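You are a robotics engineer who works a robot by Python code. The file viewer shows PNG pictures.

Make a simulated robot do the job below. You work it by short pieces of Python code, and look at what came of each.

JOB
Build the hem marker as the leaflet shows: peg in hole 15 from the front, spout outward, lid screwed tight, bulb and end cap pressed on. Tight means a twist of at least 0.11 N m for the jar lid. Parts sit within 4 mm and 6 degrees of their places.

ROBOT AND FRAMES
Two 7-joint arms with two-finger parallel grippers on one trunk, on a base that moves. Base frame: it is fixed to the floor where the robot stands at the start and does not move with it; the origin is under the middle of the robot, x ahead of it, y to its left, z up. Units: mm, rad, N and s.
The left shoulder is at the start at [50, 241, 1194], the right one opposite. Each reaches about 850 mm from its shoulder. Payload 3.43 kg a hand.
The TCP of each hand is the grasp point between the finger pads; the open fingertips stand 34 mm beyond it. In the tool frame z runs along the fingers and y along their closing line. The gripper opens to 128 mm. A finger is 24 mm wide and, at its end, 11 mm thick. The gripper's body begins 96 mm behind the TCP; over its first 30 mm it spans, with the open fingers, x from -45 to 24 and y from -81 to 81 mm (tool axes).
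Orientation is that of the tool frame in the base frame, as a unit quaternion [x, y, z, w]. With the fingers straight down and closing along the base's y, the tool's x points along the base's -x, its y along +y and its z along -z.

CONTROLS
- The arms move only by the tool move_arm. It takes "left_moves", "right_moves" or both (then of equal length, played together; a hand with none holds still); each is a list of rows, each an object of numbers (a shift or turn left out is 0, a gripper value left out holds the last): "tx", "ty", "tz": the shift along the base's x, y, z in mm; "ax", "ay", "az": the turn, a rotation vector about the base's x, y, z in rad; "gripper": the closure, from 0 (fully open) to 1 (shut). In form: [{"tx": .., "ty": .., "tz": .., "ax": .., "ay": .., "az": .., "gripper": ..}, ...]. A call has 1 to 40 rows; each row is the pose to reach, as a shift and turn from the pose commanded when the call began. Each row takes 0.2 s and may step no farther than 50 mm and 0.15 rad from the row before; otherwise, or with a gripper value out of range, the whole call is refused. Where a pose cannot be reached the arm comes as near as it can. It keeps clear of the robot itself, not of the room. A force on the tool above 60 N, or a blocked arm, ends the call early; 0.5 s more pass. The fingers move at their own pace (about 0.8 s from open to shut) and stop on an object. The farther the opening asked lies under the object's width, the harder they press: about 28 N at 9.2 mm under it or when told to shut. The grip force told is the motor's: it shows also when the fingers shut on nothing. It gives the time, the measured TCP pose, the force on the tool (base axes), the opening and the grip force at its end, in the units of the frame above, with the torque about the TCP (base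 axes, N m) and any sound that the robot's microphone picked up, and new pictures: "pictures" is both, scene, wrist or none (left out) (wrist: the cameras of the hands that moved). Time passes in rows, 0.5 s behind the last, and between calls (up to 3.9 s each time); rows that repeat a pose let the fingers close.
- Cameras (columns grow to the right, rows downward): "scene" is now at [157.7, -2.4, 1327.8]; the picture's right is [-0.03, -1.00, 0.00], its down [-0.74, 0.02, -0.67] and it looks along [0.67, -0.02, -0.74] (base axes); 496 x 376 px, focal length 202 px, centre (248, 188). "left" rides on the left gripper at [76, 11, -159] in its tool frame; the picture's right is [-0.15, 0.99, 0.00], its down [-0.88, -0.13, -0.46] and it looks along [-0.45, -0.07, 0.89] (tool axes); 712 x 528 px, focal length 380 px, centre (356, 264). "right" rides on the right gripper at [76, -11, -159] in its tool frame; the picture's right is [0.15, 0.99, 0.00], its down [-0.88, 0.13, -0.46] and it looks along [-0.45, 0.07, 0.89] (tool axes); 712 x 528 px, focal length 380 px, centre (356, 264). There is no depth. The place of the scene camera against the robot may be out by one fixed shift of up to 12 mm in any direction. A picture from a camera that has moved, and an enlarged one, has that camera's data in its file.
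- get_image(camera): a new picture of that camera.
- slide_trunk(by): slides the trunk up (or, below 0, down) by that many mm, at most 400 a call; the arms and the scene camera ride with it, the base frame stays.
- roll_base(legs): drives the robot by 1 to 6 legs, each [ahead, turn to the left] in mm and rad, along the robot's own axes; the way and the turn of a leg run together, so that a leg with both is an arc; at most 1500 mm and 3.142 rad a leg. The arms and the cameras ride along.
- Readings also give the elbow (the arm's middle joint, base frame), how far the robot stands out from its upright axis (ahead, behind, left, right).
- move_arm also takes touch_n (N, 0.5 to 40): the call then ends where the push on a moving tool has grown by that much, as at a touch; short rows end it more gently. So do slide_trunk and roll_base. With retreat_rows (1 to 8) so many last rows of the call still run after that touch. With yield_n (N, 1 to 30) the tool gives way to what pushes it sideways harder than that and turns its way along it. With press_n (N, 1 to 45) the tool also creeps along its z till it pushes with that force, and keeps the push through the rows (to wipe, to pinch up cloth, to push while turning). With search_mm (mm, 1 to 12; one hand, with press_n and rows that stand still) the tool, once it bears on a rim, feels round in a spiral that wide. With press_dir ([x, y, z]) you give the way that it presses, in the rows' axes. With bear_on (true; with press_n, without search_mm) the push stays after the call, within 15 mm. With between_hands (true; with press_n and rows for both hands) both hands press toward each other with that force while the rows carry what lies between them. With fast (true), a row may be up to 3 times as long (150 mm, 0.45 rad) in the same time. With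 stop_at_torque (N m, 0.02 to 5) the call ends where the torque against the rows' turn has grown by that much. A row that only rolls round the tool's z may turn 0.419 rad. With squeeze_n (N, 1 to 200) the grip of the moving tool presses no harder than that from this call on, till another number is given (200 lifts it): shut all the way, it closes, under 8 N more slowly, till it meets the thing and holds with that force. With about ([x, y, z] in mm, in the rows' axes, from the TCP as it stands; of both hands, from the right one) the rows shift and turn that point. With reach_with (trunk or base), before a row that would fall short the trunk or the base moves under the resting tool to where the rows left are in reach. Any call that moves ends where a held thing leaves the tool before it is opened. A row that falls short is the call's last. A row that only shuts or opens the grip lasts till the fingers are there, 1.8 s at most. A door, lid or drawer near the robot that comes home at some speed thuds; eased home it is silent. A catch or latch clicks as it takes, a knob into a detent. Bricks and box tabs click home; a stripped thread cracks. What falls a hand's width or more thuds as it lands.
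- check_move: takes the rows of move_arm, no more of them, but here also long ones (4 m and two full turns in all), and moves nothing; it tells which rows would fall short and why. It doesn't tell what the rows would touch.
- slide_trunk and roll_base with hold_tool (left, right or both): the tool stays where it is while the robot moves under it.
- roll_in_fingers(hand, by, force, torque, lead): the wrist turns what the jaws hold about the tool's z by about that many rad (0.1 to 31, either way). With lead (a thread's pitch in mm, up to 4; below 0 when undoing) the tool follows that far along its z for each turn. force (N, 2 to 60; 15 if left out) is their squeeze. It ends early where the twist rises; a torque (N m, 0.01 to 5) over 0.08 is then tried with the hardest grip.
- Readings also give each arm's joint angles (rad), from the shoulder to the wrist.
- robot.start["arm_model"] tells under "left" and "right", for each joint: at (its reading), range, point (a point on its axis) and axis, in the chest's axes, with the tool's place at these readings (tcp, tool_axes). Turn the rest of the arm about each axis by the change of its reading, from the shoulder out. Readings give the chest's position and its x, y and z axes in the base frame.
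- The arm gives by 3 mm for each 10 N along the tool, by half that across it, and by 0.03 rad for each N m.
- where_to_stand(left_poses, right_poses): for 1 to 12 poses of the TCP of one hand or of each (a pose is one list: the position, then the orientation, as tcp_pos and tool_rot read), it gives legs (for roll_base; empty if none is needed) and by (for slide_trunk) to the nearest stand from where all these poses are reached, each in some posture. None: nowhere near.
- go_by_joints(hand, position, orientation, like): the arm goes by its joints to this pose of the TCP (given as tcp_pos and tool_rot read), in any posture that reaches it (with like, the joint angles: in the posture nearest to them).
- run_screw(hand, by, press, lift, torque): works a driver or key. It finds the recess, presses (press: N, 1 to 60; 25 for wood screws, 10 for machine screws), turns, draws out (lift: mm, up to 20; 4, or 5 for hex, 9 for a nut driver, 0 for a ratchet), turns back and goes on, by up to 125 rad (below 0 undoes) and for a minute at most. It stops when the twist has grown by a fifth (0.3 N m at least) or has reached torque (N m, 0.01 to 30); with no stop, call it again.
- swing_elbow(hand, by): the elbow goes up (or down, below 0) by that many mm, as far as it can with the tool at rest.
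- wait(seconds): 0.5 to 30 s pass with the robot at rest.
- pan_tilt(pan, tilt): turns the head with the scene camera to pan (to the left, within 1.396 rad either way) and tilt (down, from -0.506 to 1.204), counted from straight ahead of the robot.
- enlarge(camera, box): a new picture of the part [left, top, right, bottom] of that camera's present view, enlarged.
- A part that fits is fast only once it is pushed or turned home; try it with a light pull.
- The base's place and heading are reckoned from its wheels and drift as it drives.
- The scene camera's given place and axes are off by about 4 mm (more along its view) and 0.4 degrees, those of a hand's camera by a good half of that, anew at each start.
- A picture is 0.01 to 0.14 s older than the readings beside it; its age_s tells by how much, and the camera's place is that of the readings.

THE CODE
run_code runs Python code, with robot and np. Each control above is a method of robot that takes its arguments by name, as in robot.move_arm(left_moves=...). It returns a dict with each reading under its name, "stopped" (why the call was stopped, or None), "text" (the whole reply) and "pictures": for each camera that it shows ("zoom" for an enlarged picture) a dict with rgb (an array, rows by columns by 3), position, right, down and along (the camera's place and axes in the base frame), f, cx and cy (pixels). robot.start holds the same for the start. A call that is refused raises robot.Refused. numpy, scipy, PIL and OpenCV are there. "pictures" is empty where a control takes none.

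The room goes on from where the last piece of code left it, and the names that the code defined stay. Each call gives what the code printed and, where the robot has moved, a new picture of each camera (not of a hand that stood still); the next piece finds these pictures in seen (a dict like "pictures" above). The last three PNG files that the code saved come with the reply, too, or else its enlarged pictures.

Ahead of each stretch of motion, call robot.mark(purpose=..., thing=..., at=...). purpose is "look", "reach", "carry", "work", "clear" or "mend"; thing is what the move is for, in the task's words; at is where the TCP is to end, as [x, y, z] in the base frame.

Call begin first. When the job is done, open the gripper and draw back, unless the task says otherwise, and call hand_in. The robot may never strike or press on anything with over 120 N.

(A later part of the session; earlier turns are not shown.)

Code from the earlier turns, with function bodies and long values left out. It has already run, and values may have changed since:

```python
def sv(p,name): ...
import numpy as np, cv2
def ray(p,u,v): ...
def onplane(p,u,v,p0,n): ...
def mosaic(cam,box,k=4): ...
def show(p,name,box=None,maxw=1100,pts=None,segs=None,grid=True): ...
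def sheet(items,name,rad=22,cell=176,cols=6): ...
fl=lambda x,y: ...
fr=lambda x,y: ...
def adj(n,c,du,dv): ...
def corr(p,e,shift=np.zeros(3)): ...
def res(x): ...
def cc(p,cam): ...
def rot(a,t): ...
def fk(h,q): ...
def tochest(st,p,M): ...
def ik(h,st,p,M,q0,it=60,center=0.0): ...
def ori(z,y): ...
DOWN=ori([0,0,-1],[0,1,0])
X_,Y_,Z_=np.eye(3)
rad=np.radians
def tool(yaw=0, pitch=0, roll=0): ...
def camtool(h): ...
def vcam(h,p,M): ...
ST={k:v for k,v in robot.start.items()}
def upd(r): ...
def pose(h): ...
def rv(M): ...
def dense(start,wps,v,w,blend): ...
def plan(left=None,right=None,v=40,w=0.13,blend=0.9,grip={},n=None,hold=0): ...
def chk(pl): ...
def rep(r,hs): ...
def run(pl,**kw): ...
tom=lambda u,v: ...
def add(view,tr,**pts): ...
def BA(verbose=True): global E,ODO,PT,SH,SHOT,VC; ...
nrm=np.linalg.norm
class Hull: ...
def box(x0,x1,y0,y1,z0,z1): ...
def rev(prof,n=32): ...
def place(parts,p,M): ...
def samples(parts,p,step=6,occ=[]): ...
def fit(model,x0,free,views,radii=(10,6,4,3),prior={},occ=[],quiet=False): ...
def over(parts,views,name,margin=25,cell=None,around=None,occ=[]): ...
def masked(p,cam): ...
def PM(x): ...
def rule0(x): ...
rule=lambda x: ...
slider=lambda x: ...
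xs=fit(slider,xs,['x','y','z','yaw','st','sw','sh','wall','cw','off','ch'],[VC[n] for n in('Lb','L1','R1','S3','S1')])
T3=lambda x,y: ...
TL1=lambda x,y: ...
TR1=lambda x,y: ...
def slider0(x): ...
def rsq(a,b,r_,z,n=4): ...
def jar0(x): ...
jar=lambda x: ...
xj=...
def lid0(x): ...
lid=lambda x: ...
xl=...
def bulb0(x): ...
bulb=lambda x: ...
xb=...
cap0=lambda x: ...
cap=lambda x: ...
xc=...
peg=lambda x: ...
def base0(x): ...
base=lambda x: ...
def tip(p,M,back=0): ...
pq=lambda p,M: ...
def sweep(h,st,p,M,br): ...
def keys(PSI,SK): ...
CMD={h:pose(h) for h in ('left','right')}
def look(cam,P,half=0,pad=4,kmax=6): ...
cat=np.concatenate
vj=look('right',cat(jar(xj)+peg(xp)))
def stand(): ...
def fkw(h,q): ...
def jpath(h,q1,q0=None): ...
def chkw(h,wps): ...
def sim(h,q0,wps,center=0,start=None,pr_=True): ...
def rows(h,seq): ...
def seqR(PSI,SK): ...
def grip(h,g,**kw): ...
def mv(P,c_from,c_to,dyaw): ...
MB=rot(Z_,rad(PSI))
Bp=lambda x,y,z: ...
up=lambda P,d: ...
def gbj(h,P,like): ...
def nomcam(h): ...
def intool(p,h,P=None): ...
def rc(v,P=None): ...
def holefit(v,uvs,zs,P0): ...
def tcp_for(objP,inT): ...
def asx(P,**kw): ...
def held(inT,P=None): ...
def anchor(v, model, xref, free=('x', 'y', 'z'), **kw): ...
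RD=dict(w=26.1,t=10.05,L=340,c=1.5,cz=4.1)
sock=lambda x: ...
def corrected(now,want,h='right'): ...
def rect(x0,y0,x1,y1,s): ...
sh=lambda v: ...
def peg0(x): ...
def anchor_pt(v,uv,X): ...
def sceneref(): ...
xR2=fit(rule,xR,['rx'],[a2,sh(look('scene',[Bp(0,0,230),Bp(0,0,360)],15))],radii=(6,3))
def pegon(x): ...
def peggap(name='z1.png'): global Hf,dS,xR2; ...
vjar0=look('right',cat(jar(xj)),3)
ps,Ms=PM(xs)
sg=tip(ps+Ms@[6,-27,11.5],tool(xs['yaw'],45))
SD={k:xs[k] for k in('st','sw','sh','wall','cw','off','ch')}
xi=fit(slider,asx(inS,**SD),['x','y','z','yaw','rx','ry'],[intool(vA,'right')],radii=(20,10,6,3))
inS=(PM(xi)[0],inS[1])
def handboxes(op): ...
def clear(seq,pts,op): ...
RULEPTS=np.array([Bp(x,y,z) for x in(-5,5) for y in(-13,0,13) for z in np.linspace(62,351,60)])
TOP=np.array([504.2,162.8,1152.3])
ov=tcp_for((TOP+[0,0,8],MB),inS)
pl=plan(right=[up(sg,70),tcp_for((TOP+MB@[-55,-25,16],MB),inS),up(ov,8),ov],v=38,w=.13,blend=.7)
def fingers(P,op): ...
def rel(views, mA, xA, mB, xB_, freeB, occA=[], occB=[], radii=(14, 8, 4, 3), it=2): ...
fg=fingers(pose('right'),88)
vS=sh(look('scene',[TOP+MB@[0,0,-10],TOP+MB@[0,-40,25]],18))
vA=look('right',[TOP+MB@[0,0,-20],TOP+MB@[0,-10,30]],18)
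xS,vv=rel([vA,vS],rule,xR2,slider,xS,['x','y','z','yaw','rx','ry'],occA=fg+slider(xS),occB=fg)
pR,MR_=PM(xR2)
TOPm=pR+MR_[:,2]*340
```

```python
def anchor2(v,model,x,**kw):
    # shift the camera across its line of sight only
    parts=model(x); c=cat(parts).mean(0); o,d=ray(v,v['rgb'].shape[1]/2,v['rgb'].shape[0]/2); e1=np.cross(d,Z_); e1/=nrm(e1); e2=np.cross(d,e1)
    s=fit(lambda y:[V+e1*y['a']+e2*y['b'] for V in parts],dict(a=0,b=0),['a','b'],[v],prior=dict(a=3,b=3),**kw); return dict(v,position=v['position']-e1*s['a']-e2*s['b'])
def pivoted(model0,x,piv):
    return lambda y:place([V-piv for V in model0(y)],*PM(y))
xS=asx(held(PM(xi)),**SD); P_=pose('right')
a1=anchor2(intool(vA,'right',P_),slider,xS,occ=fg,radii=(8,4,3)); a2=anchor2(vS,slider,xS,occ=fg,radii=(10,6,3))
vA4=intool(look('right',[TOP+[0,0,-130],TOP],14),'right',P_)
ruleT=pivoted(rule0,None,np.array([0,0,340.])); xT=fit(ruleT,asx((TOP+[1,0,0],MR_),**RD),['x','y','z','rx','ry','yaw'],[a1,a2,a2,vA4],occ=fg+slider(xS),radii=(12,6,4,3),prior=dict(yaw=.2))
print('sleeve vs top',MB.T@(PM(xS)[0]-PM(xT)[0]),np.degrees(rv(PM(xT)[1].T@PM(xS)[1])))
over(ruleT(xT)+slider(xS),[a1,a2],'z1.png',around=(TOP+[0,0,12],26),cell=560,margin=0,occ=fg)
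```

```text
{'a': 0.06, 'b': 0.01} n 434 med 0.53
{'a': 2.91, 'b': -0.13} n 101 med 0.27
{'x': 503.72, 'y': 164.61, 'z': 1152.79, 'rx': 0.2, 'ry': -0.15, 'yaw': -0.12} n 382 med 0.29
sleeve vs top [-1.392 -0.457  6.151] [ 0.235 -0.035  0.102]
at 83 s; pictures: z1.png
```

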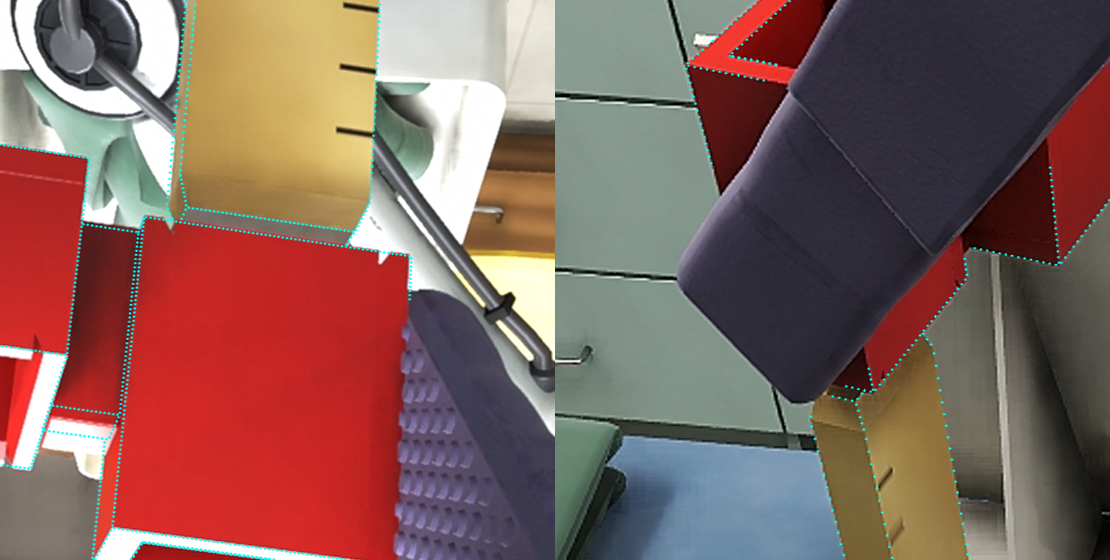

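```python
C1=corrected(PM(xS),(PM(xT)[0]+[0,0,2],MB)); 
r=run(plan(right=[C1,up(C1,-32)],v=8,blend=.3),touch_n=8)
if not r['stopped'] and abs(r['right_ft_force'][2])<5:
    pl=plan(right=[(C1[0]+[-.5,-.5,-191],C1[1])],v=20); r=run(pl)
```

```text
t 84.7 stopped: None chest [136.2, -0.9, 1192.0]
  right [ 529.6  142.5 1158.4] err [ 0.2 -0.4 -0. ] [0.1 0.2 0.3] F [0.3, -0.4, -0.1] M [-0.04, -0.02, 0.05] open 88.1 grip 28.3 q [1.223, 0.34, -0.691, 2.03, 1.349, -1.621, 0.215]
  > right joints allow a turn about the tool's z of: [2.793, -3.142]
t 87.2 stopped: None chest [136.2, -0.9, 1192.0]
  right [529.1 143.5 997.8] err [ 0.2  1.1 -1.6] [0.1 0.2 0.3] F [0.4, 0.2, -1.0] M [0.0, 0.02, 0.01] open 88.1 grip 27.5 q [0.836, 0.475, -0.853, 2.126, 1.073, -1.346, 0.049]
  > right joints allow a turn about the tool's z of: [3.491, -3.316]
at 87 s; pictures: scene, right
```

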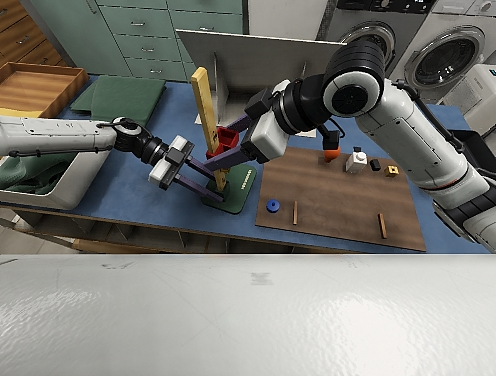

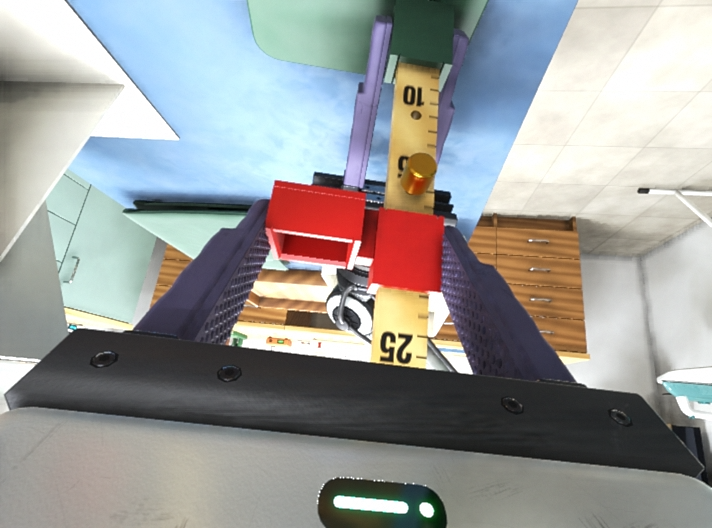

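```python
r=run(plan(right=[(CMD['right'][0]+[0,0,-14.5],None)],n=4),touch_n=5)
vA=look('right',[Bp(0,0,140),Bp(0,0,205)],16); sv(vA,'z1.png'); print(held(PM(xi))[0])
```

```text
t 88.2 stopped: None chest [136.2, -1.0, 1192.0]
  right [529.4 143.7 986. ] err [0.5 1.3 1.1] [0.3 0.4 0.4] F [-0.2, 0.4, 1.0] M [0.06, 0.07, 0.0] open 88.1 grip 27.8 q [0.806, 0.485, -0.866, 2.122, 1.056, -1.316, 0.03]
  > right joints allow a turn about the tool's z of: [3.491, -3.316]
[503.426 165.025 952.001]
at 88 s; pictures: scene, right, z1.png
```

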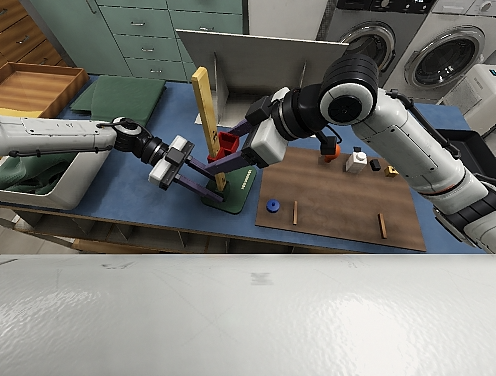

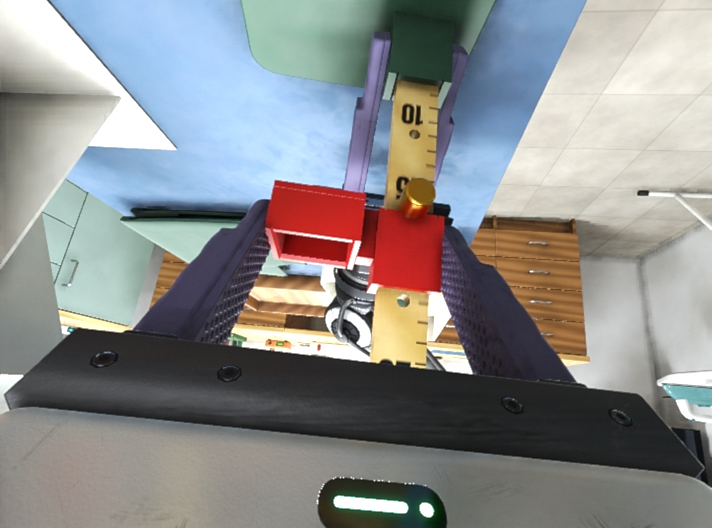

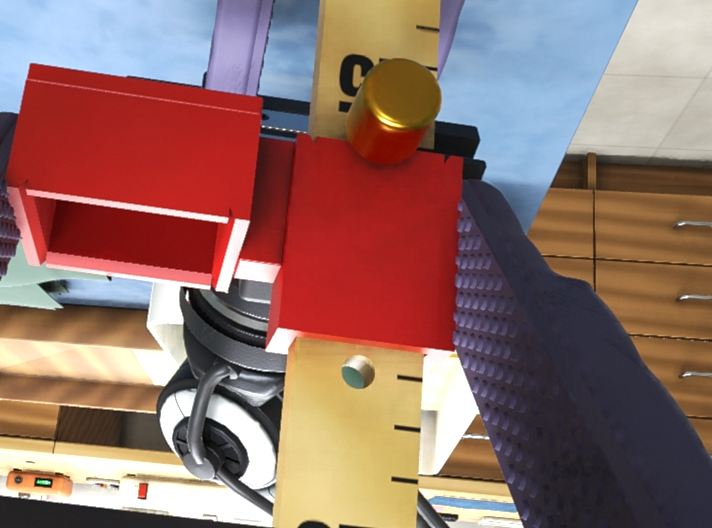

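```python
def jar0(x):
    a=x['a']/2;h=x['h']
    return [np.r_[rsq(a-1,a-1,1.5,0),rsq(a,a,2.5,1.5),rsq(a,a,2.5,h-1.5),rsq(a-1,a-1,1.5,h)],rev([(x['nr'],h),(x['nr'],h+x['nh']-2),(x['nr']-1,h+x['nh'])]),np.array([[s*w_,y,z] for s in(1,-1) for w_,y,z in[(5,-a,x['sz']),(5,-a,x['sz']-8),(11,-46,x['sz']-2.5),(11,-46,x['sz']-5.5)]])]
xj1={**xj,'a':36,'x':700.5,'y':-175,'z':806,'h':52}
jv=[anchor2(v,jar,xj1,radii=(25,12,6,3)) for v in(vjar0,rc(vj),VC['L2c'],VC['S3'])]
xj1=fit(jar,xj1,['x','y','z','yaw','a','h','nr','nh','sz'],jv,radii=(8,4,3)); over(jar(xj1),jv,'z1.png',cell=380)
pj,Mj=PM(xj1); jg=tip(pj+[0,0,36],tool(xj1['yaw']-90)); inJ=(jg[1].T@(pj-jg[0]),jg[1].T@Mj)
CR=np.array([503.3,164.3,956])+MB@[0,-49,0]; jin=tcp_for((CR,MB),inJ); print(jin[0])
back=(CMD['right'][0]-CMD['right'][1][:,2]*60,CMD['right'][1])
print(chkw('right',[back,up(jg,60),jg,up(jg,90),(jin[0]+MB@[-40,-35,50],jin[1]),up(jin,32),jin])); print(clear([jin],RULEPTS,50))
```

```text
{'a': 2.36, 'b': -0.66} n 302 med 0.48
{'a': -0.97, 'b': 2.07} n 260 med 0.71
{'a': 0.91, 'b': 1.06} n 376 med 0.82
{'a': 0.13, 'b': 0.5} n 205 med 0.66
{'x': 700.52, 'y': -175.11, 'z': 806.0, 'yaw': 93.84, 'a': 35.89, 'h': 51.36, 'nr': 12.07, 'nh': 10.96, 'sz': 44.49} n 1210 med 0.56
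[ 552.181  160.882 1026.   ]
every row is in reach
{'f+tip': 31.8, 'f-tip': 28.7, 'f+': 30.5, 'f-': 27.1, 'bar': 10.6, 'body': 8.6, 'cam': 18.0, 'arm': 43.0, 'wrist': 33.0}
at 88 s; pictures: scene, z1.png
```

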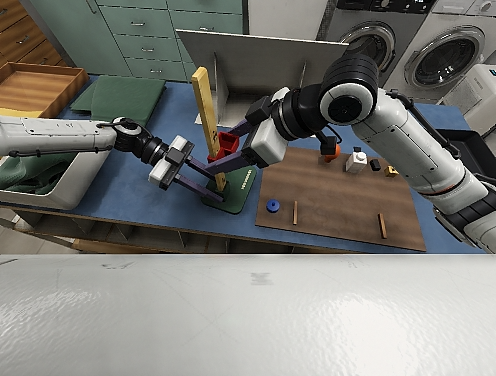

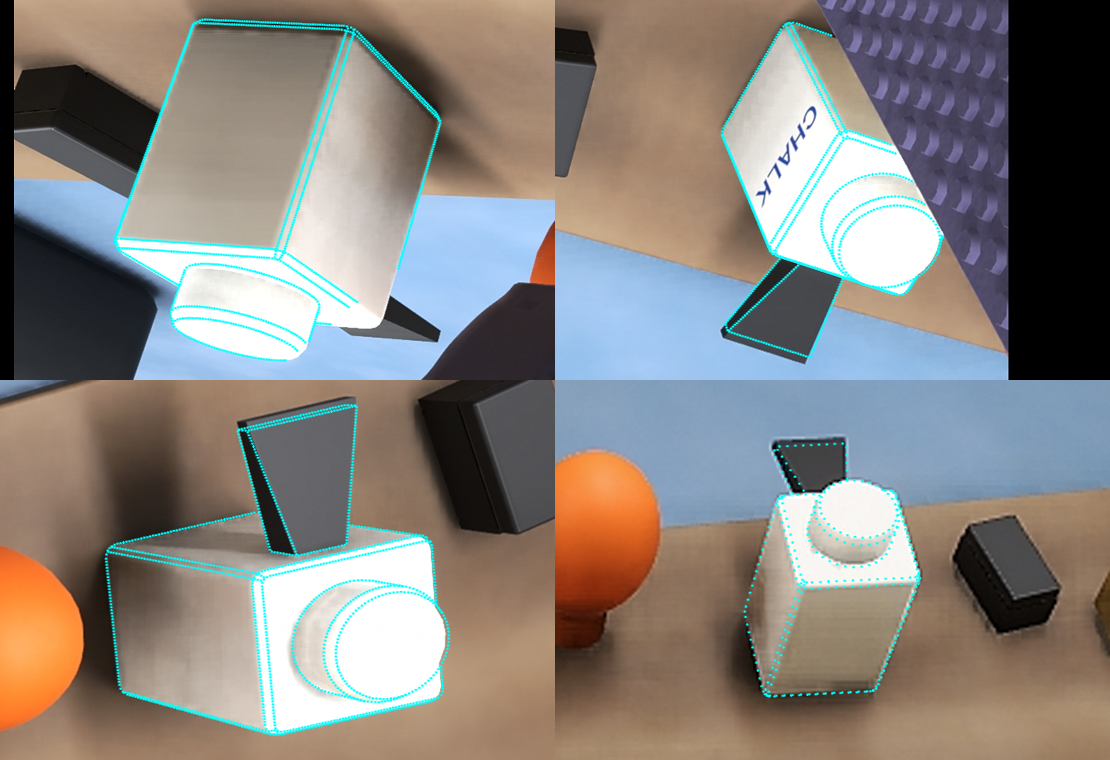

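```python
def regrip(pl,h,k,g): pl[h]=[(p,M,g if i>=k else g0) for i,(p,M,g0) in enumerate(pl[h])]; return pl
robot.mark(purpose='clear',thing='red holder',at=back[0].round().tolist())
r=grip('right',104)
robot.mark(purpose='reach',thing='chalk jar',at=jg[0].round().tolist())
pl=regrip(plan(right=[(back[0]-back[1][:,2]*10,back[1]),up(jg,75),up(jg,35)],v=42,w=.135),'right',5,52); print(clear(pl['right'][:5],RULEPTS,104)); chk(pl)
r=run(pl)
vA=look('right',cat(jar(xj1)),3); xj2=fit(jar,xj1,['x','y','yaw'],[intool(vA,'right',pose('right'))],radii=(25,12,6,3),occ=fingers(pose('right'),52)); over(jar(xj2),[intool(vA,'right',pose('right'))],'z1.png',cell=400)
dS=sceneref(); xS2=asx((Bp(0,0,151),MB),**SD); vS=sh(look('scene',cat(slider(xS2)),8)); xS2=fit(slider,xS2,['x','y','z','yaw','rx','ry'],[vS],occ=rule(xR2),radii=(8,4,3),prior=dict(x=1,z=1)); over(slider(xS2),[vS],'z2.png',occ=rule(xR2),cell=500)
```

```text
t 89.0 stopped: None chest [136.2, -1.0, 1191.9]
  right [530.3 143.6 985. ] err [1.4 1.2 0.1] [-0.3  0.3 -0.1] F [-0.8, -0.7, -0.4] M [-0.02, 0.03, 0.01] open 104.4 grip 0.0 q [0.808, 0.482, -0.871, 2.124, 1.042, -1.325, 0.044]
  > right joints allow a turn about the tool's z of: [3.491, -3.316]
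{'f+tip': 13.2, 'f-tip': 64.7, 'f+': 16.8, 'f-': 65.5, 'bar': 59.6, 'body': 78.7, 'cam': 162.9, 'arm': 143.9, 'wrist': 102.7}
every row is in reach
t 92.8 stopped: None chest [136.2, -1.0, 1192.7]
  right [ 701.2 -175.   910.3] err [ 0.7  0.1 -0.7] [-0.   0.1  0.1] F [-0.6, 0.7, -0.5] M [0.03, -0.04, -0.02] open 51.8 grip 0.0 q [1.037, 0.878, -0.953, 1.592, 1.237, -1.759, 0.787]
  > right joints allow a turn about the tool's z of: [2.269, -3.84]
{'x': 700.61, 'y': -175.47, 'yaw': 93.63} n 452 med 0.59
{'x': 504.64, 'y': 161.73, 'z': 951.83, 'yaw': 0.2, 'rx': 0.51, 'ry': 1.69} n 211 med 0.22
at 93 s; pictures: scene, right, z1.png, z2.png
```

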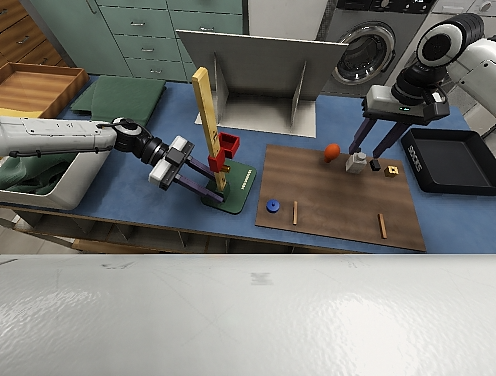

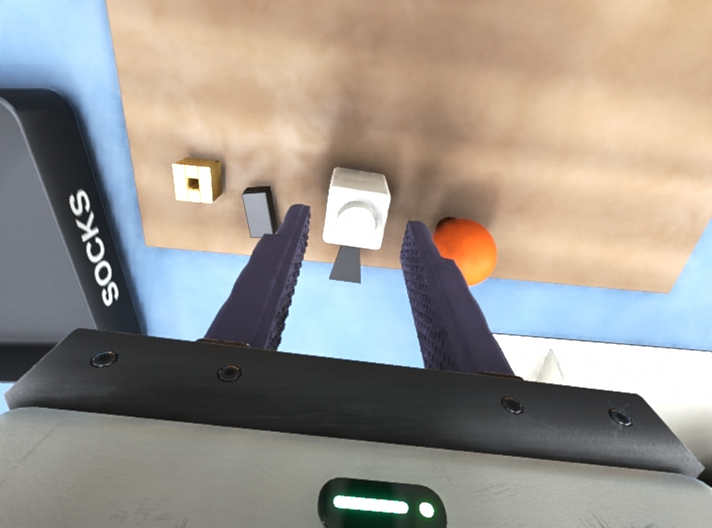

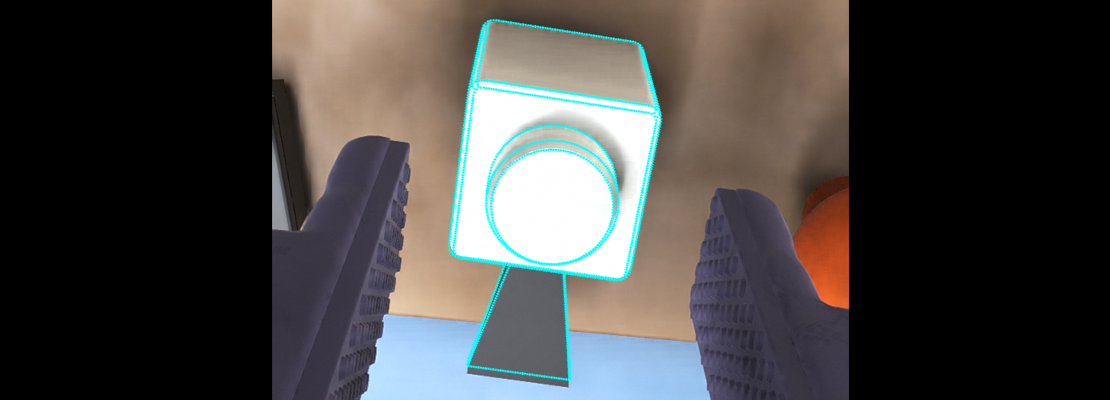

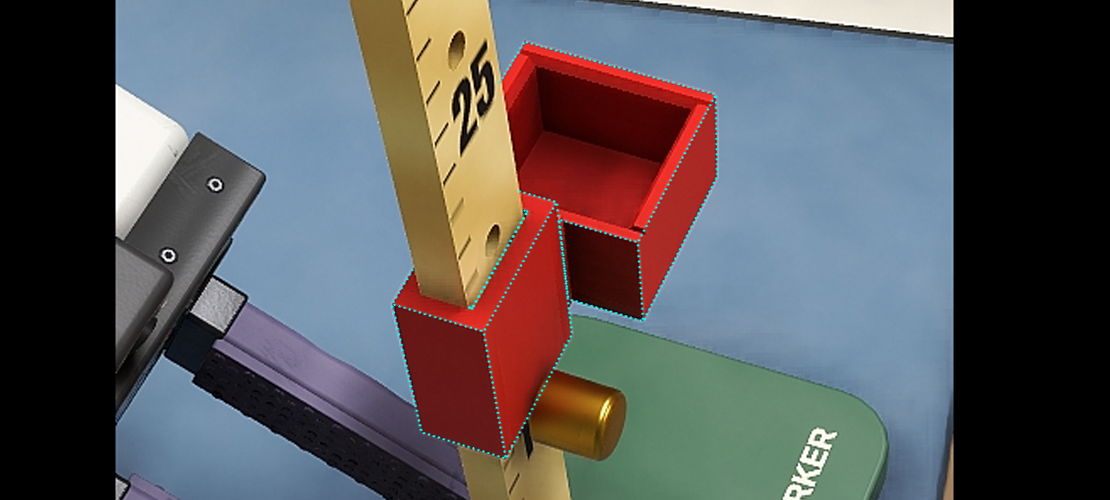

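```python
vbulb0=intool(look('right',cat(bulb(xb)),3),'right',pose('right')); vcap0=intool(look('right',cat(cap(xc)),6),'right',pose('right'))
pl=plan(right=[jg],v=18); pl['right'].append(jg+(0,)); r=run(pl)
JD={k:xj1[k] for k in('a','h','nr','nh','sz')}; I3=(np.zeros(3),np.eye(3))
vA=intool(look('right',cat(jar(xj1)),3),'right'); xi=fit(jar,asx(inJ,**JD),['x','y'],[vA],radii=(15,8,4,3),occ=fingers(I3,35)); inJ=PM(xi)
Mc=rot(MB[:,0],rad(1.7))@MB; CR=np.array([503.5,163.6,952])+Mc@[0,-49,3.5]; print(CR,Mc[:,2]); jin=tcp_for((CR,Mc),inJ); jov=tcp_for((CR+Mc[:,2]*29,Mc),inJ)
if 33<r['right_opening']<37:
    pl=plan(right=[up(jg,85),(jov[0]+MB@[-45,-35,18],jov[1]),(jov[0]+MB@[0,-6,10],jov[1]),jov],v=38,w=.13,blend=.7); chk(pl); print(clear(pl['right'],RULEPTS,36))
    robot.mark(purpose='carry',thing='chalk jar into the holder',at=jin[0].round().tolist()); r=run(pl)
    vA=intool(look('right',[CR,CR+[0,0,80]],26),'right',pose('right')); dS=sceneref(); vS=sh(look('scene',[CR,CR+[0,0,80]],26)); sv(vA,'z1.png'); sv(vS,'z2.png')
```

```text
t 95.1 stopped: None chest [136.1, -0.9, 1192.7]
  right [ 699.6 -174.   875.7] err [-0.9  1.1 -0.3] [0.  0.  0.3] F [0.9, -0.6, 0.6] M [0.01, 0.02, -0.07] open 35.0 grip 27.9 q [0.977, 0.869, -0.97, 1.573, 1.199, -1.688, 0.775]
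  > right joints allow a turn about the tool's z of: [2.443, -3.84]
{'x': -0.56, 'y': 0.01} n 466 med 0.7
[552.463 160.176 954.045] [ 0.03  -0.002  1.   ]
every row is in reach
{'f+tip': 28.5, 'f-tip': 26.9, 'f+': 27.5, 'f-': 25.8, 'bar': 16.3, 'body': 30.7, 'cam': 46.6, 'arm': 71.2, 'wrist': 61.2}
t 98.5 stopped: None chest [136.0, -0.0, 1193.1]
  right [ 554.7  160.1 1051.7] err [-0.1  0.1 -1.3] [ 0.2 -0.1 -0.1] F [0.2, 0.8, -1.0] M [0.04, 0.0, 0.04] open 35.0 grip 27.9 q [1.707, 0.072, -1.447, 1.367, 1.707, -1.724, 1.667]
  > right joints allow a turn about the tool's z of: [1.396, -4.538]
at 99 s; pictures: scene, right, z1.png, z2.png
```

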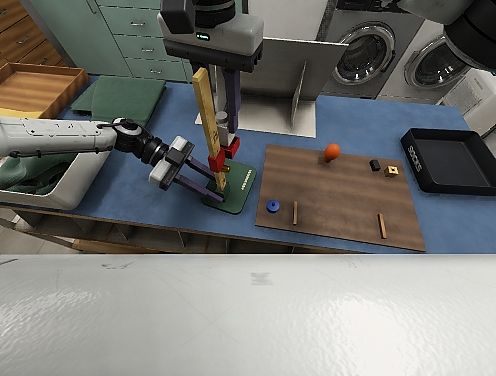

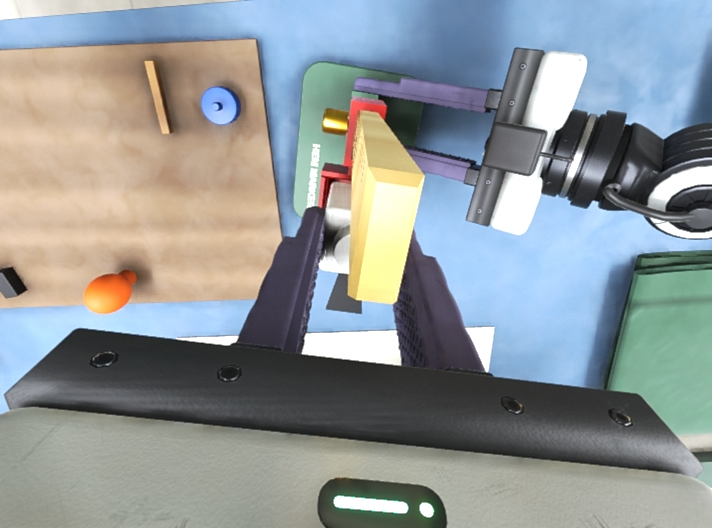

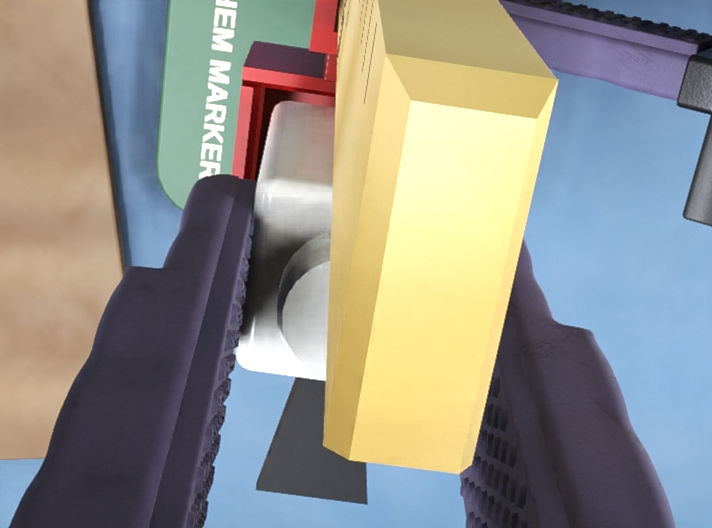

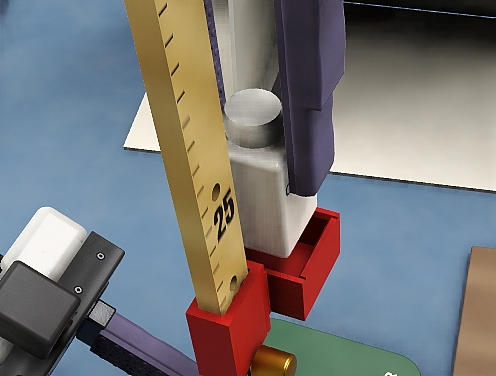

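```python
P_=pose('right'); fg=fingers(P_,35); xJ=asx(held(inJ),**JD)
xT2=fit(ruleT,xT,['x','y','z'],[vA],radii=(40,20,8,4)); RO=ruleT(xT2)
vB=intool(look('right',[Bp(0,0,190),Bp(-22,-49,176)],14),'right',P_)
a2=anchor2(vS,jar,xJ,occ=fg+rule(xR2),radii=(10,6,3))
xS3=fit(slider,{**xS2,'x':503.5,'y':163.6},['x','y','z','yaw','ry'],[vA,vB,a2,a2],occ=fg+jar(xJ)+RO,radii=(12,6,4,3),prior=dict(yaw=.3,ry=.3))
p_,M_=PM(xS3); CRm=p_+M_@[0,-xs['off'],3.5]; print('jar in cradle frame',M_.T@(PM(xJ)[0]-CRm),np.degrees(rv(M_.T@PM(xJ)[1])))
over(jar(xJ)+slider(xS3),[vB,a2],'z1.png',cell=560,occ=fg+RO)
vlid0=intool(look('right',cat(lid(xl)),4),'right',P_)
```

```text
{'x': 502.5, 'y': 161.99, 'z': 1156.26} n 82 med 0.43
{'a': -0.54, 'b': -1.18} n 130 med 0.46
{'x': 504.63, 'y': 161.81, 'z': 949.41, 'yaw': 2.8, 'ry': 1.98} n 426 med 0.64
jar in cradle frame [-0.097  1.378 30.474] [-0.394  0.202 -2.925]
at 99 s; pictures: z1.png
```

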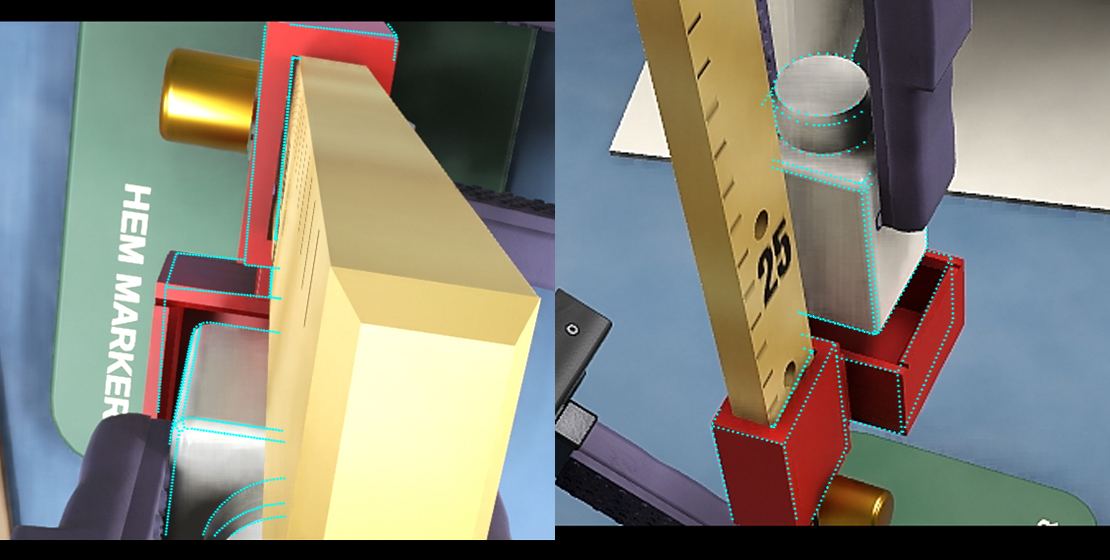

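```python
xS3=fit(slider,{**xS2,'x':504,'y':161,'z':950.5},['x','y','z'],[vA,vB,a2,a2],occ=fg+jar(xJ)+RO,radii=(6,4,3))
xS3=fit(slider,xS3,['x','y','z','yaw','rx','ry'],[vA,vB,a2,a2],occ=fg+jar(xJ)+RO,radii=(3,3),prior=dict(yaw=.2,rx=.2,ry=.2))
p_,M_=PM(xS3); CRm=p_+M_@[0,-xs['off'],3.5]; print('jar in cradle frame',M_.T@(PM(xJ)[0]-CRm),np.degrees(rv(M_.T@PM(xJ)[1])))
over(jar(xJ)+slider(xS3),[vB,a2],'z1.png',cell=560,occ=fg+RO)
```

```text
{'x': 505.09, 'y': 161.31, 'z': 949.6} n 553 med 0.47
{'x': 505.25, 'y': 161.45, 'z': 949.49, 'yaw': 0.13, 'rx': 0.73, 'ry': 1.47} n 558 med 0.44
jar in cradle frame [ 2.583  1.772 29.957] [ 0.098  0.45  -0.266]
at 99 s; pictures: z1.png
```

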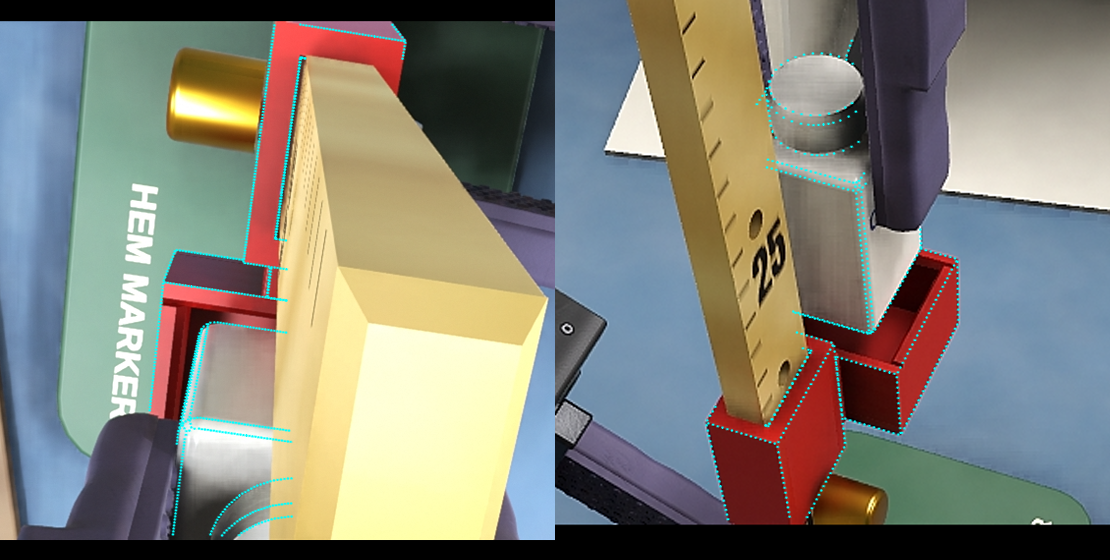

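```python
C1=corrected(PM(xJ),(CRm+M_@[0,.3,26],M_)); ax=M_[:,2]
r=run(plan(right=[C1,(C1[0]-ax*29,C1[1])],v=6,blend=.3),touch_n=7)
print(M_.T@(held(inJ)[0]-CRm))
dS=sceneref(); vS=sh(look('scene',[CR,CR+[0,0,60]],26)); sv(vS,'z1.png')
```

```text
t 100.4 stopped: None chest [135.8, -0.2, 1193.3]
  right [ 555.8  157.4 1022.7] err [0.7 0.2 2.7] [0.1 0.  0.1] F [0.5, -0.4, 4.1] M [-0.01, 0.04, 0.01] open 35.0 grip 28.6 q [1.653, 0.098, -1.473, 1.41, 1.662, -1.677, 1.667]
  > right joints allow a turn about the tool's z of: [1.396, -4.538]
[ 0.062 -0.256  1.029]
at 100 s; pictures: scene, right, z1.png
```

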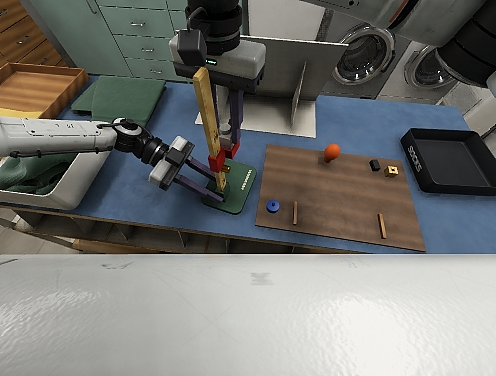

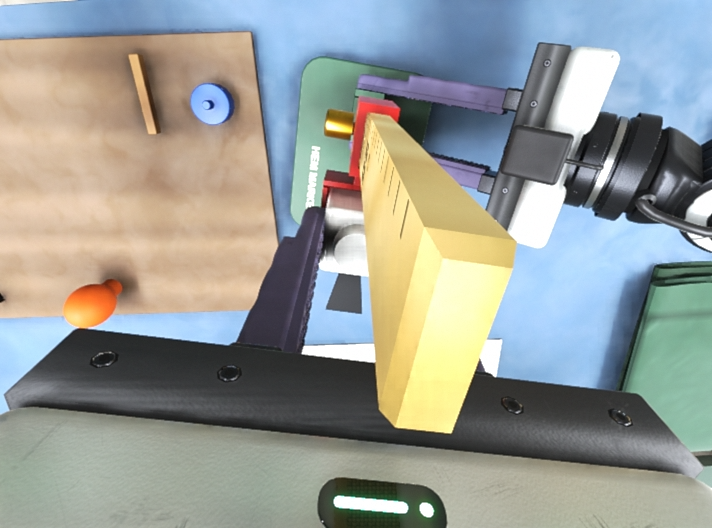

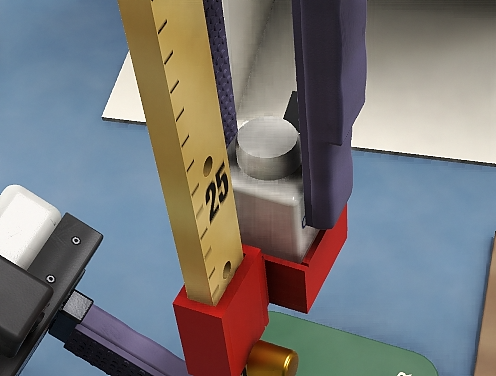

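```python
JP=held(inJ); AX=JP[1][:,2]; print(JP[0],AX)
RULEPTS=np.array([np.array([504.5,162,802])+MB@[x,y,z] for x in(-5,5) for y in(-13,0,13) for z in np.linspace(62,352,60)])
ASMPTS=np.r_[RULEPTS,cat(slider(xS3)),[Bp(-28,y,z) for y in(-8,8) for z in(140,156)]]
def lidpose(th,hb,tipup=3): # hand pose with the lid's rim hb over the jar's bottom, turned th degrees anticlockwise
    M=JP[1]@rot(Z_,rad(-90+th))@DOWN; return tip(JP[0]+AX*(hb+tipup),M)
for th in(-45,-40,-35,-30,0,30,35,40,45): print(th,clear([lidpose(th,53)],RULEPTS,43))
xl1=fit(lid,{**xl,'z':806},['x','y'],[vlid0],radii=(20,10,5,3))
lg=tip([508.7,25.5,809],tool(28))
robot.mark(purpose='clear',thing='chalk jar',at=(CMD['right'][0]+AX*45).round().tolist())
r=run({'right':[(CMD['right'][0]+AX*2,CMD['right'][1],48)]})
c=CMD['right']; pl=plan(right=[(c[0]+AX*56,c[1]),([545,60,1050],tool(8)),up(lg,80),up(lg,32)],v=38,blend=.6); chk(pl); print(clear(pl['right'],np.r_[ASMPTS,cat(jar(asx(JP,**JD)))],48), clear([lg],ASMPTS,48))
robot.mark(purpose='reach',thing='jar lid',at=lg[0].round().tolist()); r=run(pl)
vA=intool(look('right',cat(lid(xl)),6),'right',pose('right')); xl2=fit(lid,xl1,['x','y'],[vA],radii=(25,12,6,3)); xl2=fit(lid,xl2,['x','y','r','h','nh','nr'],[vA],radii=(6,3),prior=dict(h=.5,nh=.5)); over(lid(xl2),[vA],'z1.png',cell=400)
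dS=sceneref(); vS=sh(look('scene',[CR,CR+[0,0,60]],26)); xJ2=fit(jar,asx(JP,**JD),['x','y','rx','ry','yaw'],[vS],occ=rule(xR2)+slider(xS2),radii=(8,4,3),prior=dict(ry=.5)); over(jar(xJ2),[vS],'z2.png',occ=rule(xR2)+slider(xS2),cell=500)
```

```text
[554.418 158.141 952.715] [ 0.028 -0.011  1.   ]
-45 {'f+tip': 48.7, 'f-tip': 12.6, 'f+': 48.5, 'f-': 11.4, 'bar': 4.1, 'body': 16.0, 'cam': 36.9, 'arm': 60.7, 'wrist': 49.8}
-40 {'f+tip': 46.9, 'f-tip': 15.2, 'f+': 46.7, 'f-': 14.0, 'bar': 6.7, 'body': 16.6, 'cam': 35.8, 'arm': 60.3, 'wrist': 49.8}
-35 {'f+tip': 45.1, 'f-tip': 17.5, 'f+': 44.7, 'f-': 16.3, 'bar': 9.2, 'body': 17.5, 'cam': 35.3, 'arm': 60.0, 'wrist': 49.8}
-30 {'f+tip': 43.2, 'f-tip': 19.6, 'f+': 42.7, 'f-': 18.5, 'bar': 11.3, 'body': 18.6, 'cam': 35.3, 'arm': 59.9, 'wrist': 49.8}
0 {'f+tip': 30.8, 'f-tip': 32.0, 'f+': 29.7, 'f-': 31.2, 'bar': 18.3, 'body': 23.1, 'cam': 35.2, 'arm': 59.8, 'wrist': 49.8}
30 {'f+tip': 18.4, 'f-tip': 44.2, 'f+': 17.0, 'f-': 44.0, 'bar': 9.0, 'body': 17.5, 'cam': 35.3, 'arm': 60.0, 'wrist': 49.8}
35 {'f+tip': 16.2, 'f-tip': 46.1, 'f+': 14.7, 'f-': 46.0, 'bar': 6.5, 'body': 16.6, 'cam': 35.7, 'arm': 60.3, 'wrist': 49.8}
40 {'f+tip': 13.7, 'f-tip': 47.8, 'f+': 12.2, 'f-': 47.9, 'bar': 3.8, 'body': 16.0, 'cam': 36.9, 'arm': 60.7, 'wrist': 49.8}
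45 {'f+tip': 11.0, 'f-tip': 49.5, 'f+': 9.4, 'f-': 49.7, 'bar': 0.8, 'body': 15.9, 'cam': 38.6, 'arm': 61.3, 'wrist': 49.8}
{'x': 509.47, 'y': 27.43} n 194 med 0.63
t 101.1 stopped: None chest [136.0, -0.0, 1193.1]
  right [ 556.3  157.5 1022.2] err [1.1 0.3 0.2] [0.1 0.1 0.1] F [0.7, -0.1, -1.0] M [-0.01, -0.01, -0.02] open 48.1 grip 0.0 q [1.653, 0.098, -1.473, 1.408, 1.662, -1.677, 1.665]
  > right joints allow a turn about the tool's z of: [1.396, -4.538]
every row is in reach
{'f+tip': 6.2, 'f-tip': 6.8, 'f+': 20.0, 'f-': 21.2, 'bar': 6.4, 'body': 18.3, 'cam': 29.0, 'arm': 53.6, 'wrist': 43.6} {'f+tip': 97.6, 'f-tip': 149.1, 'f+': 61.7, 'f-': 124.4, 'bar': 25.4, 'body': 15.0, 'cam': 122.6, 'arm': 109.4, 'wrist': 54.7}
t 103.8 stopped: None chest [137.0, 0.1, 1192.8]
  right [508.1  27.2 873.7] err [-0.6  1.7 -1.3] [0.1 0.1 0.1] F [0.6, -0.1, 0.5] M [-0.01, 0.01, -0.01] open 48.1 grip 0.1 q [1.403, 0.503, -1.665, 1.99, 1.367, -1.471, 1.292]
  > right joints allow a turn about the tool's z of: [1.745, -4.189]
{'x': 507.47, 'y': 26.97} n 238 med 0.53
{'x': 507.72, 'y': 27.15, 'r': 16.73, 'h': 15.79, 'nh': 10.37, 'nr': 3.95} n 252 med 0.39
{'x': 557.83, 'y': 158.06, 'rx': -0.14, 'ry': -1.31, 'yaw': -1.03} n 159 med 0.54
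at 104 s; pictures: scene, right, z1.png, z2.png
```

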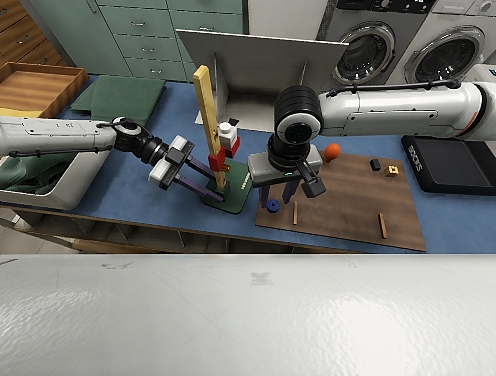

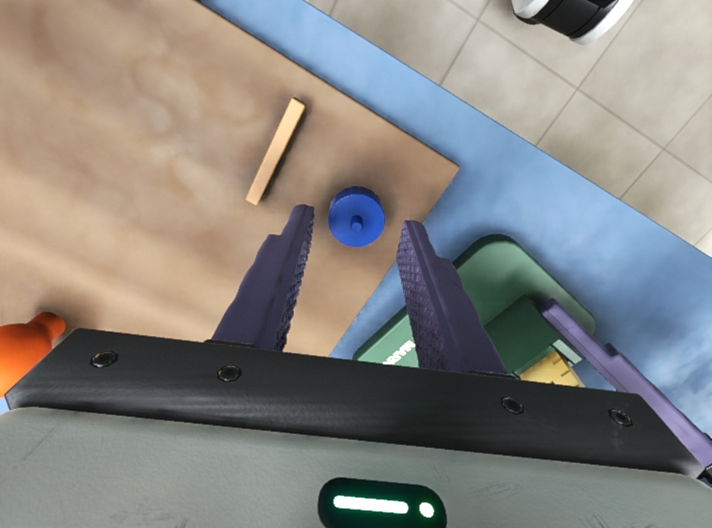

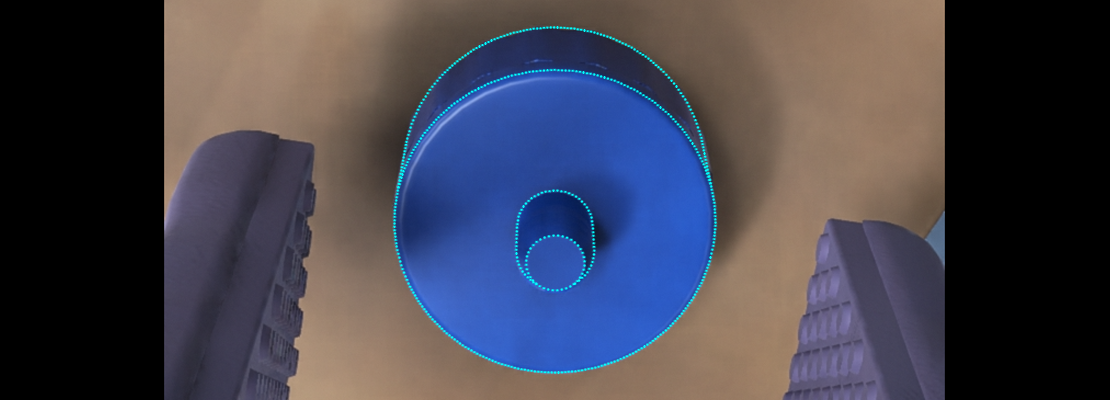

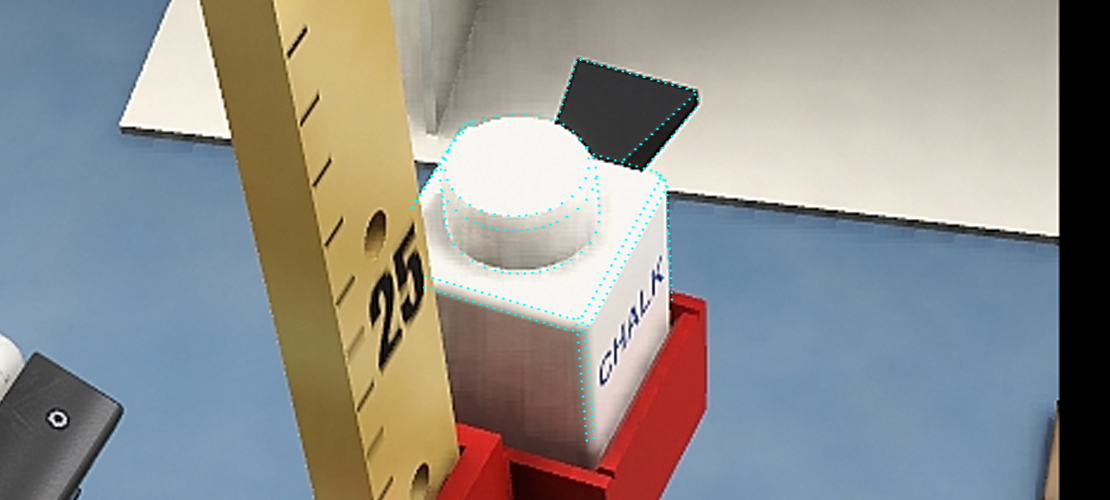

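```python
lg=tip([508.2,26.2,808.7],tool(28)); pl=plan(right=[lg],v=18); pl['right'].append(lg+(0,)); r=run(pl)
LD={k:xl2[k] for k in('r','h','nr','nh')}; inL=(np.array([0,0,36.7]),DOWN.T)
vA=intool(look('right',cat(lid(xl)),6),'right'); xi=fit(lid,asx(inL,**LD),['x','y'],[vA],radii=(15,8,4,3),occ=fingers(I3,32)); xi=fit(lid,xi,['x','y','z','rx','ry'],[vA],radii=(4,3),occ=fingers(I3,32),prior=dict(z=.3)); inL=(PM(xi)[0],inL[1])
def lidP(th,hb): return tcp_for((JP[0]+AX*hb,JP[1]@rot(Z_,rad(-90+th))),inL)
lov=lidP(28,69)
if 30<r['right_opening']<35:
    pl=plan(right=[(lg[0]+[4,-4,60],lg[1]),([548,55,1050],lov[1]),(lov[0]+[6,-30,10],lov[1]),up(lov,6),lov],v=38,blend=.6); chk(pl); cl=clear(pl['right'],ASMPTS,33); print(cl)
    robot.mark(purpose='carry',thing='jar lid onto the jar',at=lidP(28,57)[0].round().tolist())
    if min(cl.values())>8:
        r=run(pl); NK=JP[0]+AX*63
        vA=intool(look('right',[NK-[0,0,25],NK+[0,0,25]],20),'right',pose('right')); dS=sceneref(); vS=sh(look('scene',[NK-[0,0,20],NK+[0,0,20]],22)); sv(vA,'z1.png'); sv(vS,'z2.png')
```

```text
t 106.4 stopped: None chest [137.0, 0.2, 1192.8]
  right [509.4  28.  844. ] err [1.2 1.8 1.3] [0.1 0.3 0.2] F [0.3, -0.3, 0.1] M [-0.04, 0.02, 0.02] open 32.9 grip 27.3 q [1.346, 0.492, -1.702, 1.95, 1.299, -1.426, 1.276]
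  > right joints allow a turn about the tool's z of: [1.745, -4.363]
{'x': 1.12, 'y': 0.12} n 210 med 0.59
{'x': 1.63, 'y': 0.03, 'z': 35.62, 'rx': 0.02, 'ry': 0.02} n 218 med 0.48
every row is in reach
{'f+tip': 19.6, 'f-tip': 40.9, 'f+': 16.6, 'f-': 40.5, 'bar': 8.4, 'body': 24.9, 'cam': 49.8, 'arm': 74.5, 'wrist': 63.2}
t 109.1 stopped: None chest [137.0, 0.2, 1193.0]
  right [ 558.9  159.1 1056.8] err [ 0.1  1.5 -0.5] [-0.2  0.  -0.1] F [-0.1, 0.6, 0.0] M [0.03, -0.02, 0.01] open 32.9 grip 27.8 q [1.712, 0.08, -1.435, 1.354, 1.707, -1.735, 1.155]
  > right joints allow a turn about the tool's z of: [1.92, -4.014]
at 109 s; pictures: scene, right, z1.png, z2.png
```

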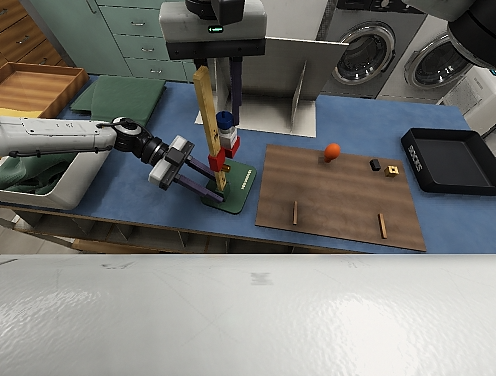

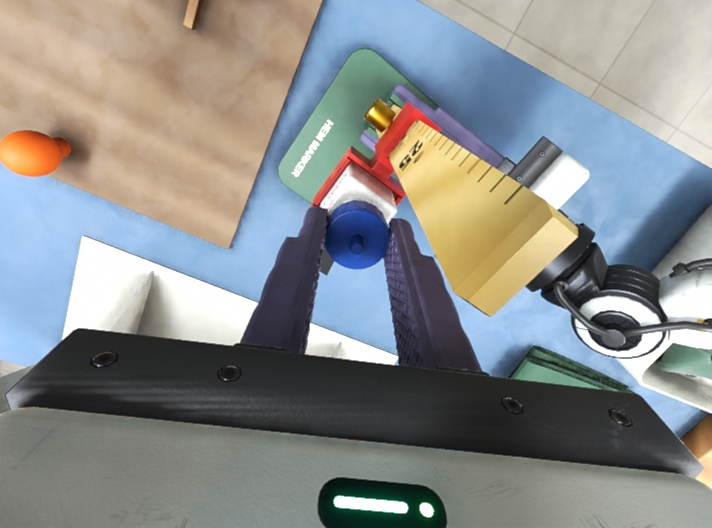

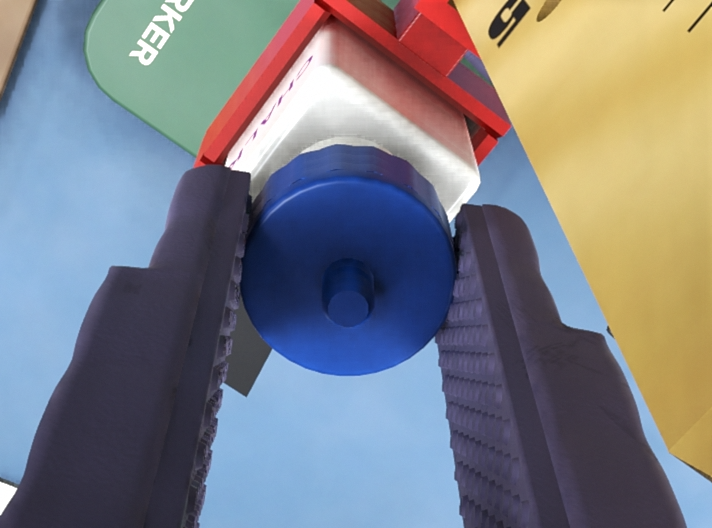

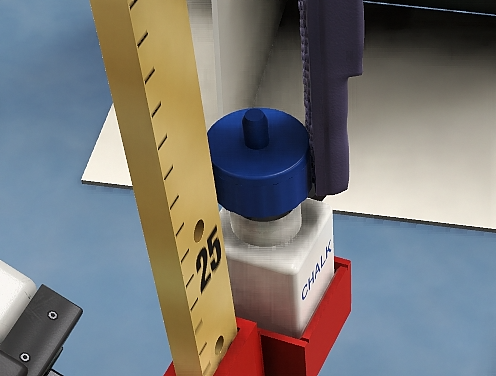

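```python
P_=pose('right'); fg=fingers(P_,33); xL=asx(held(inL),**LD)
a1=anchor2(vA,lid,xL,occ=fg,radii=(6,3)); a2=anchor2(vS,lid,xL,occ=fg+rule(xR2),radii=(10,6,3))
jarT=pivoted(jar0,None,np.array([0,0,63.])); oc=fg+lid(xL)+rule(xR2)+slider(xS3)
xN=fit(jarT,asx((NK,JP[1]),**JD),['x','y','z','yaw'],[a1,a2,a2],occ=oc,radii=(12,6,4,3))
xN2=fit(jarT,xN,['x','y','z','yaw','rx','ry'],[a1,a2,a2],occ=oc,radii=(4,3))
xS4=fit(slider,xS3,['x','y','z','yaw','rx','ry'],[a1,a2,a2],occ=fg+lid(xL)+rule(xR2)+jarT(xN),radii=(8,4,3),prior=dict(yaw=.5,rx=.5,ry=.5))
for x_ in(xN,xN2): print('lid vs neck',PM(x_)[1].T@(PM(xL)[0]-PM(x_)[0]),'axes',PM(x_)[1][:,2],PM(xL)[1][:,2])
over(jarT(xN)+lid(xL),[a1,a2],'z1.png',cell=560,occ=fg+rule(xR2)+slider(xS4),around=(NK,20),margin=0)
```

```text
{'a': -0.03, 'b': -0.03} n 179 med 0.53
{'a': 1.46, 'b': -1.27} n 100 med 0.33
{'x': 555.93, 'y': 158.13, 'z': 1015.43, 'yaw': -0.34} n 323 med 0.46
{'x': 556.12, 'y': 158.21, 'z': 1015.13, 'yaw': -0.29, 'rx': -0.3, 'ry': 0.73} n 326 med 0.45
{'x': 504.34, 'y': 162.68, 'z': 950.64, 'yaw': 0.22, 'rx': 0.65, 'ry': 1.9} n 326 med 0.28
lid vs neck [ 0.71  -0.247  5.798] axes [ 0.028 -0.011  1.   ] [ 0.028 -0.008  1.   ]
lid vs neck [0.577 0.016 6.103] axes [ 0.04  -0.006  0.999] [ 0.028 -0.008  1.   ]
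at 109 s; pictures: z1.png
```

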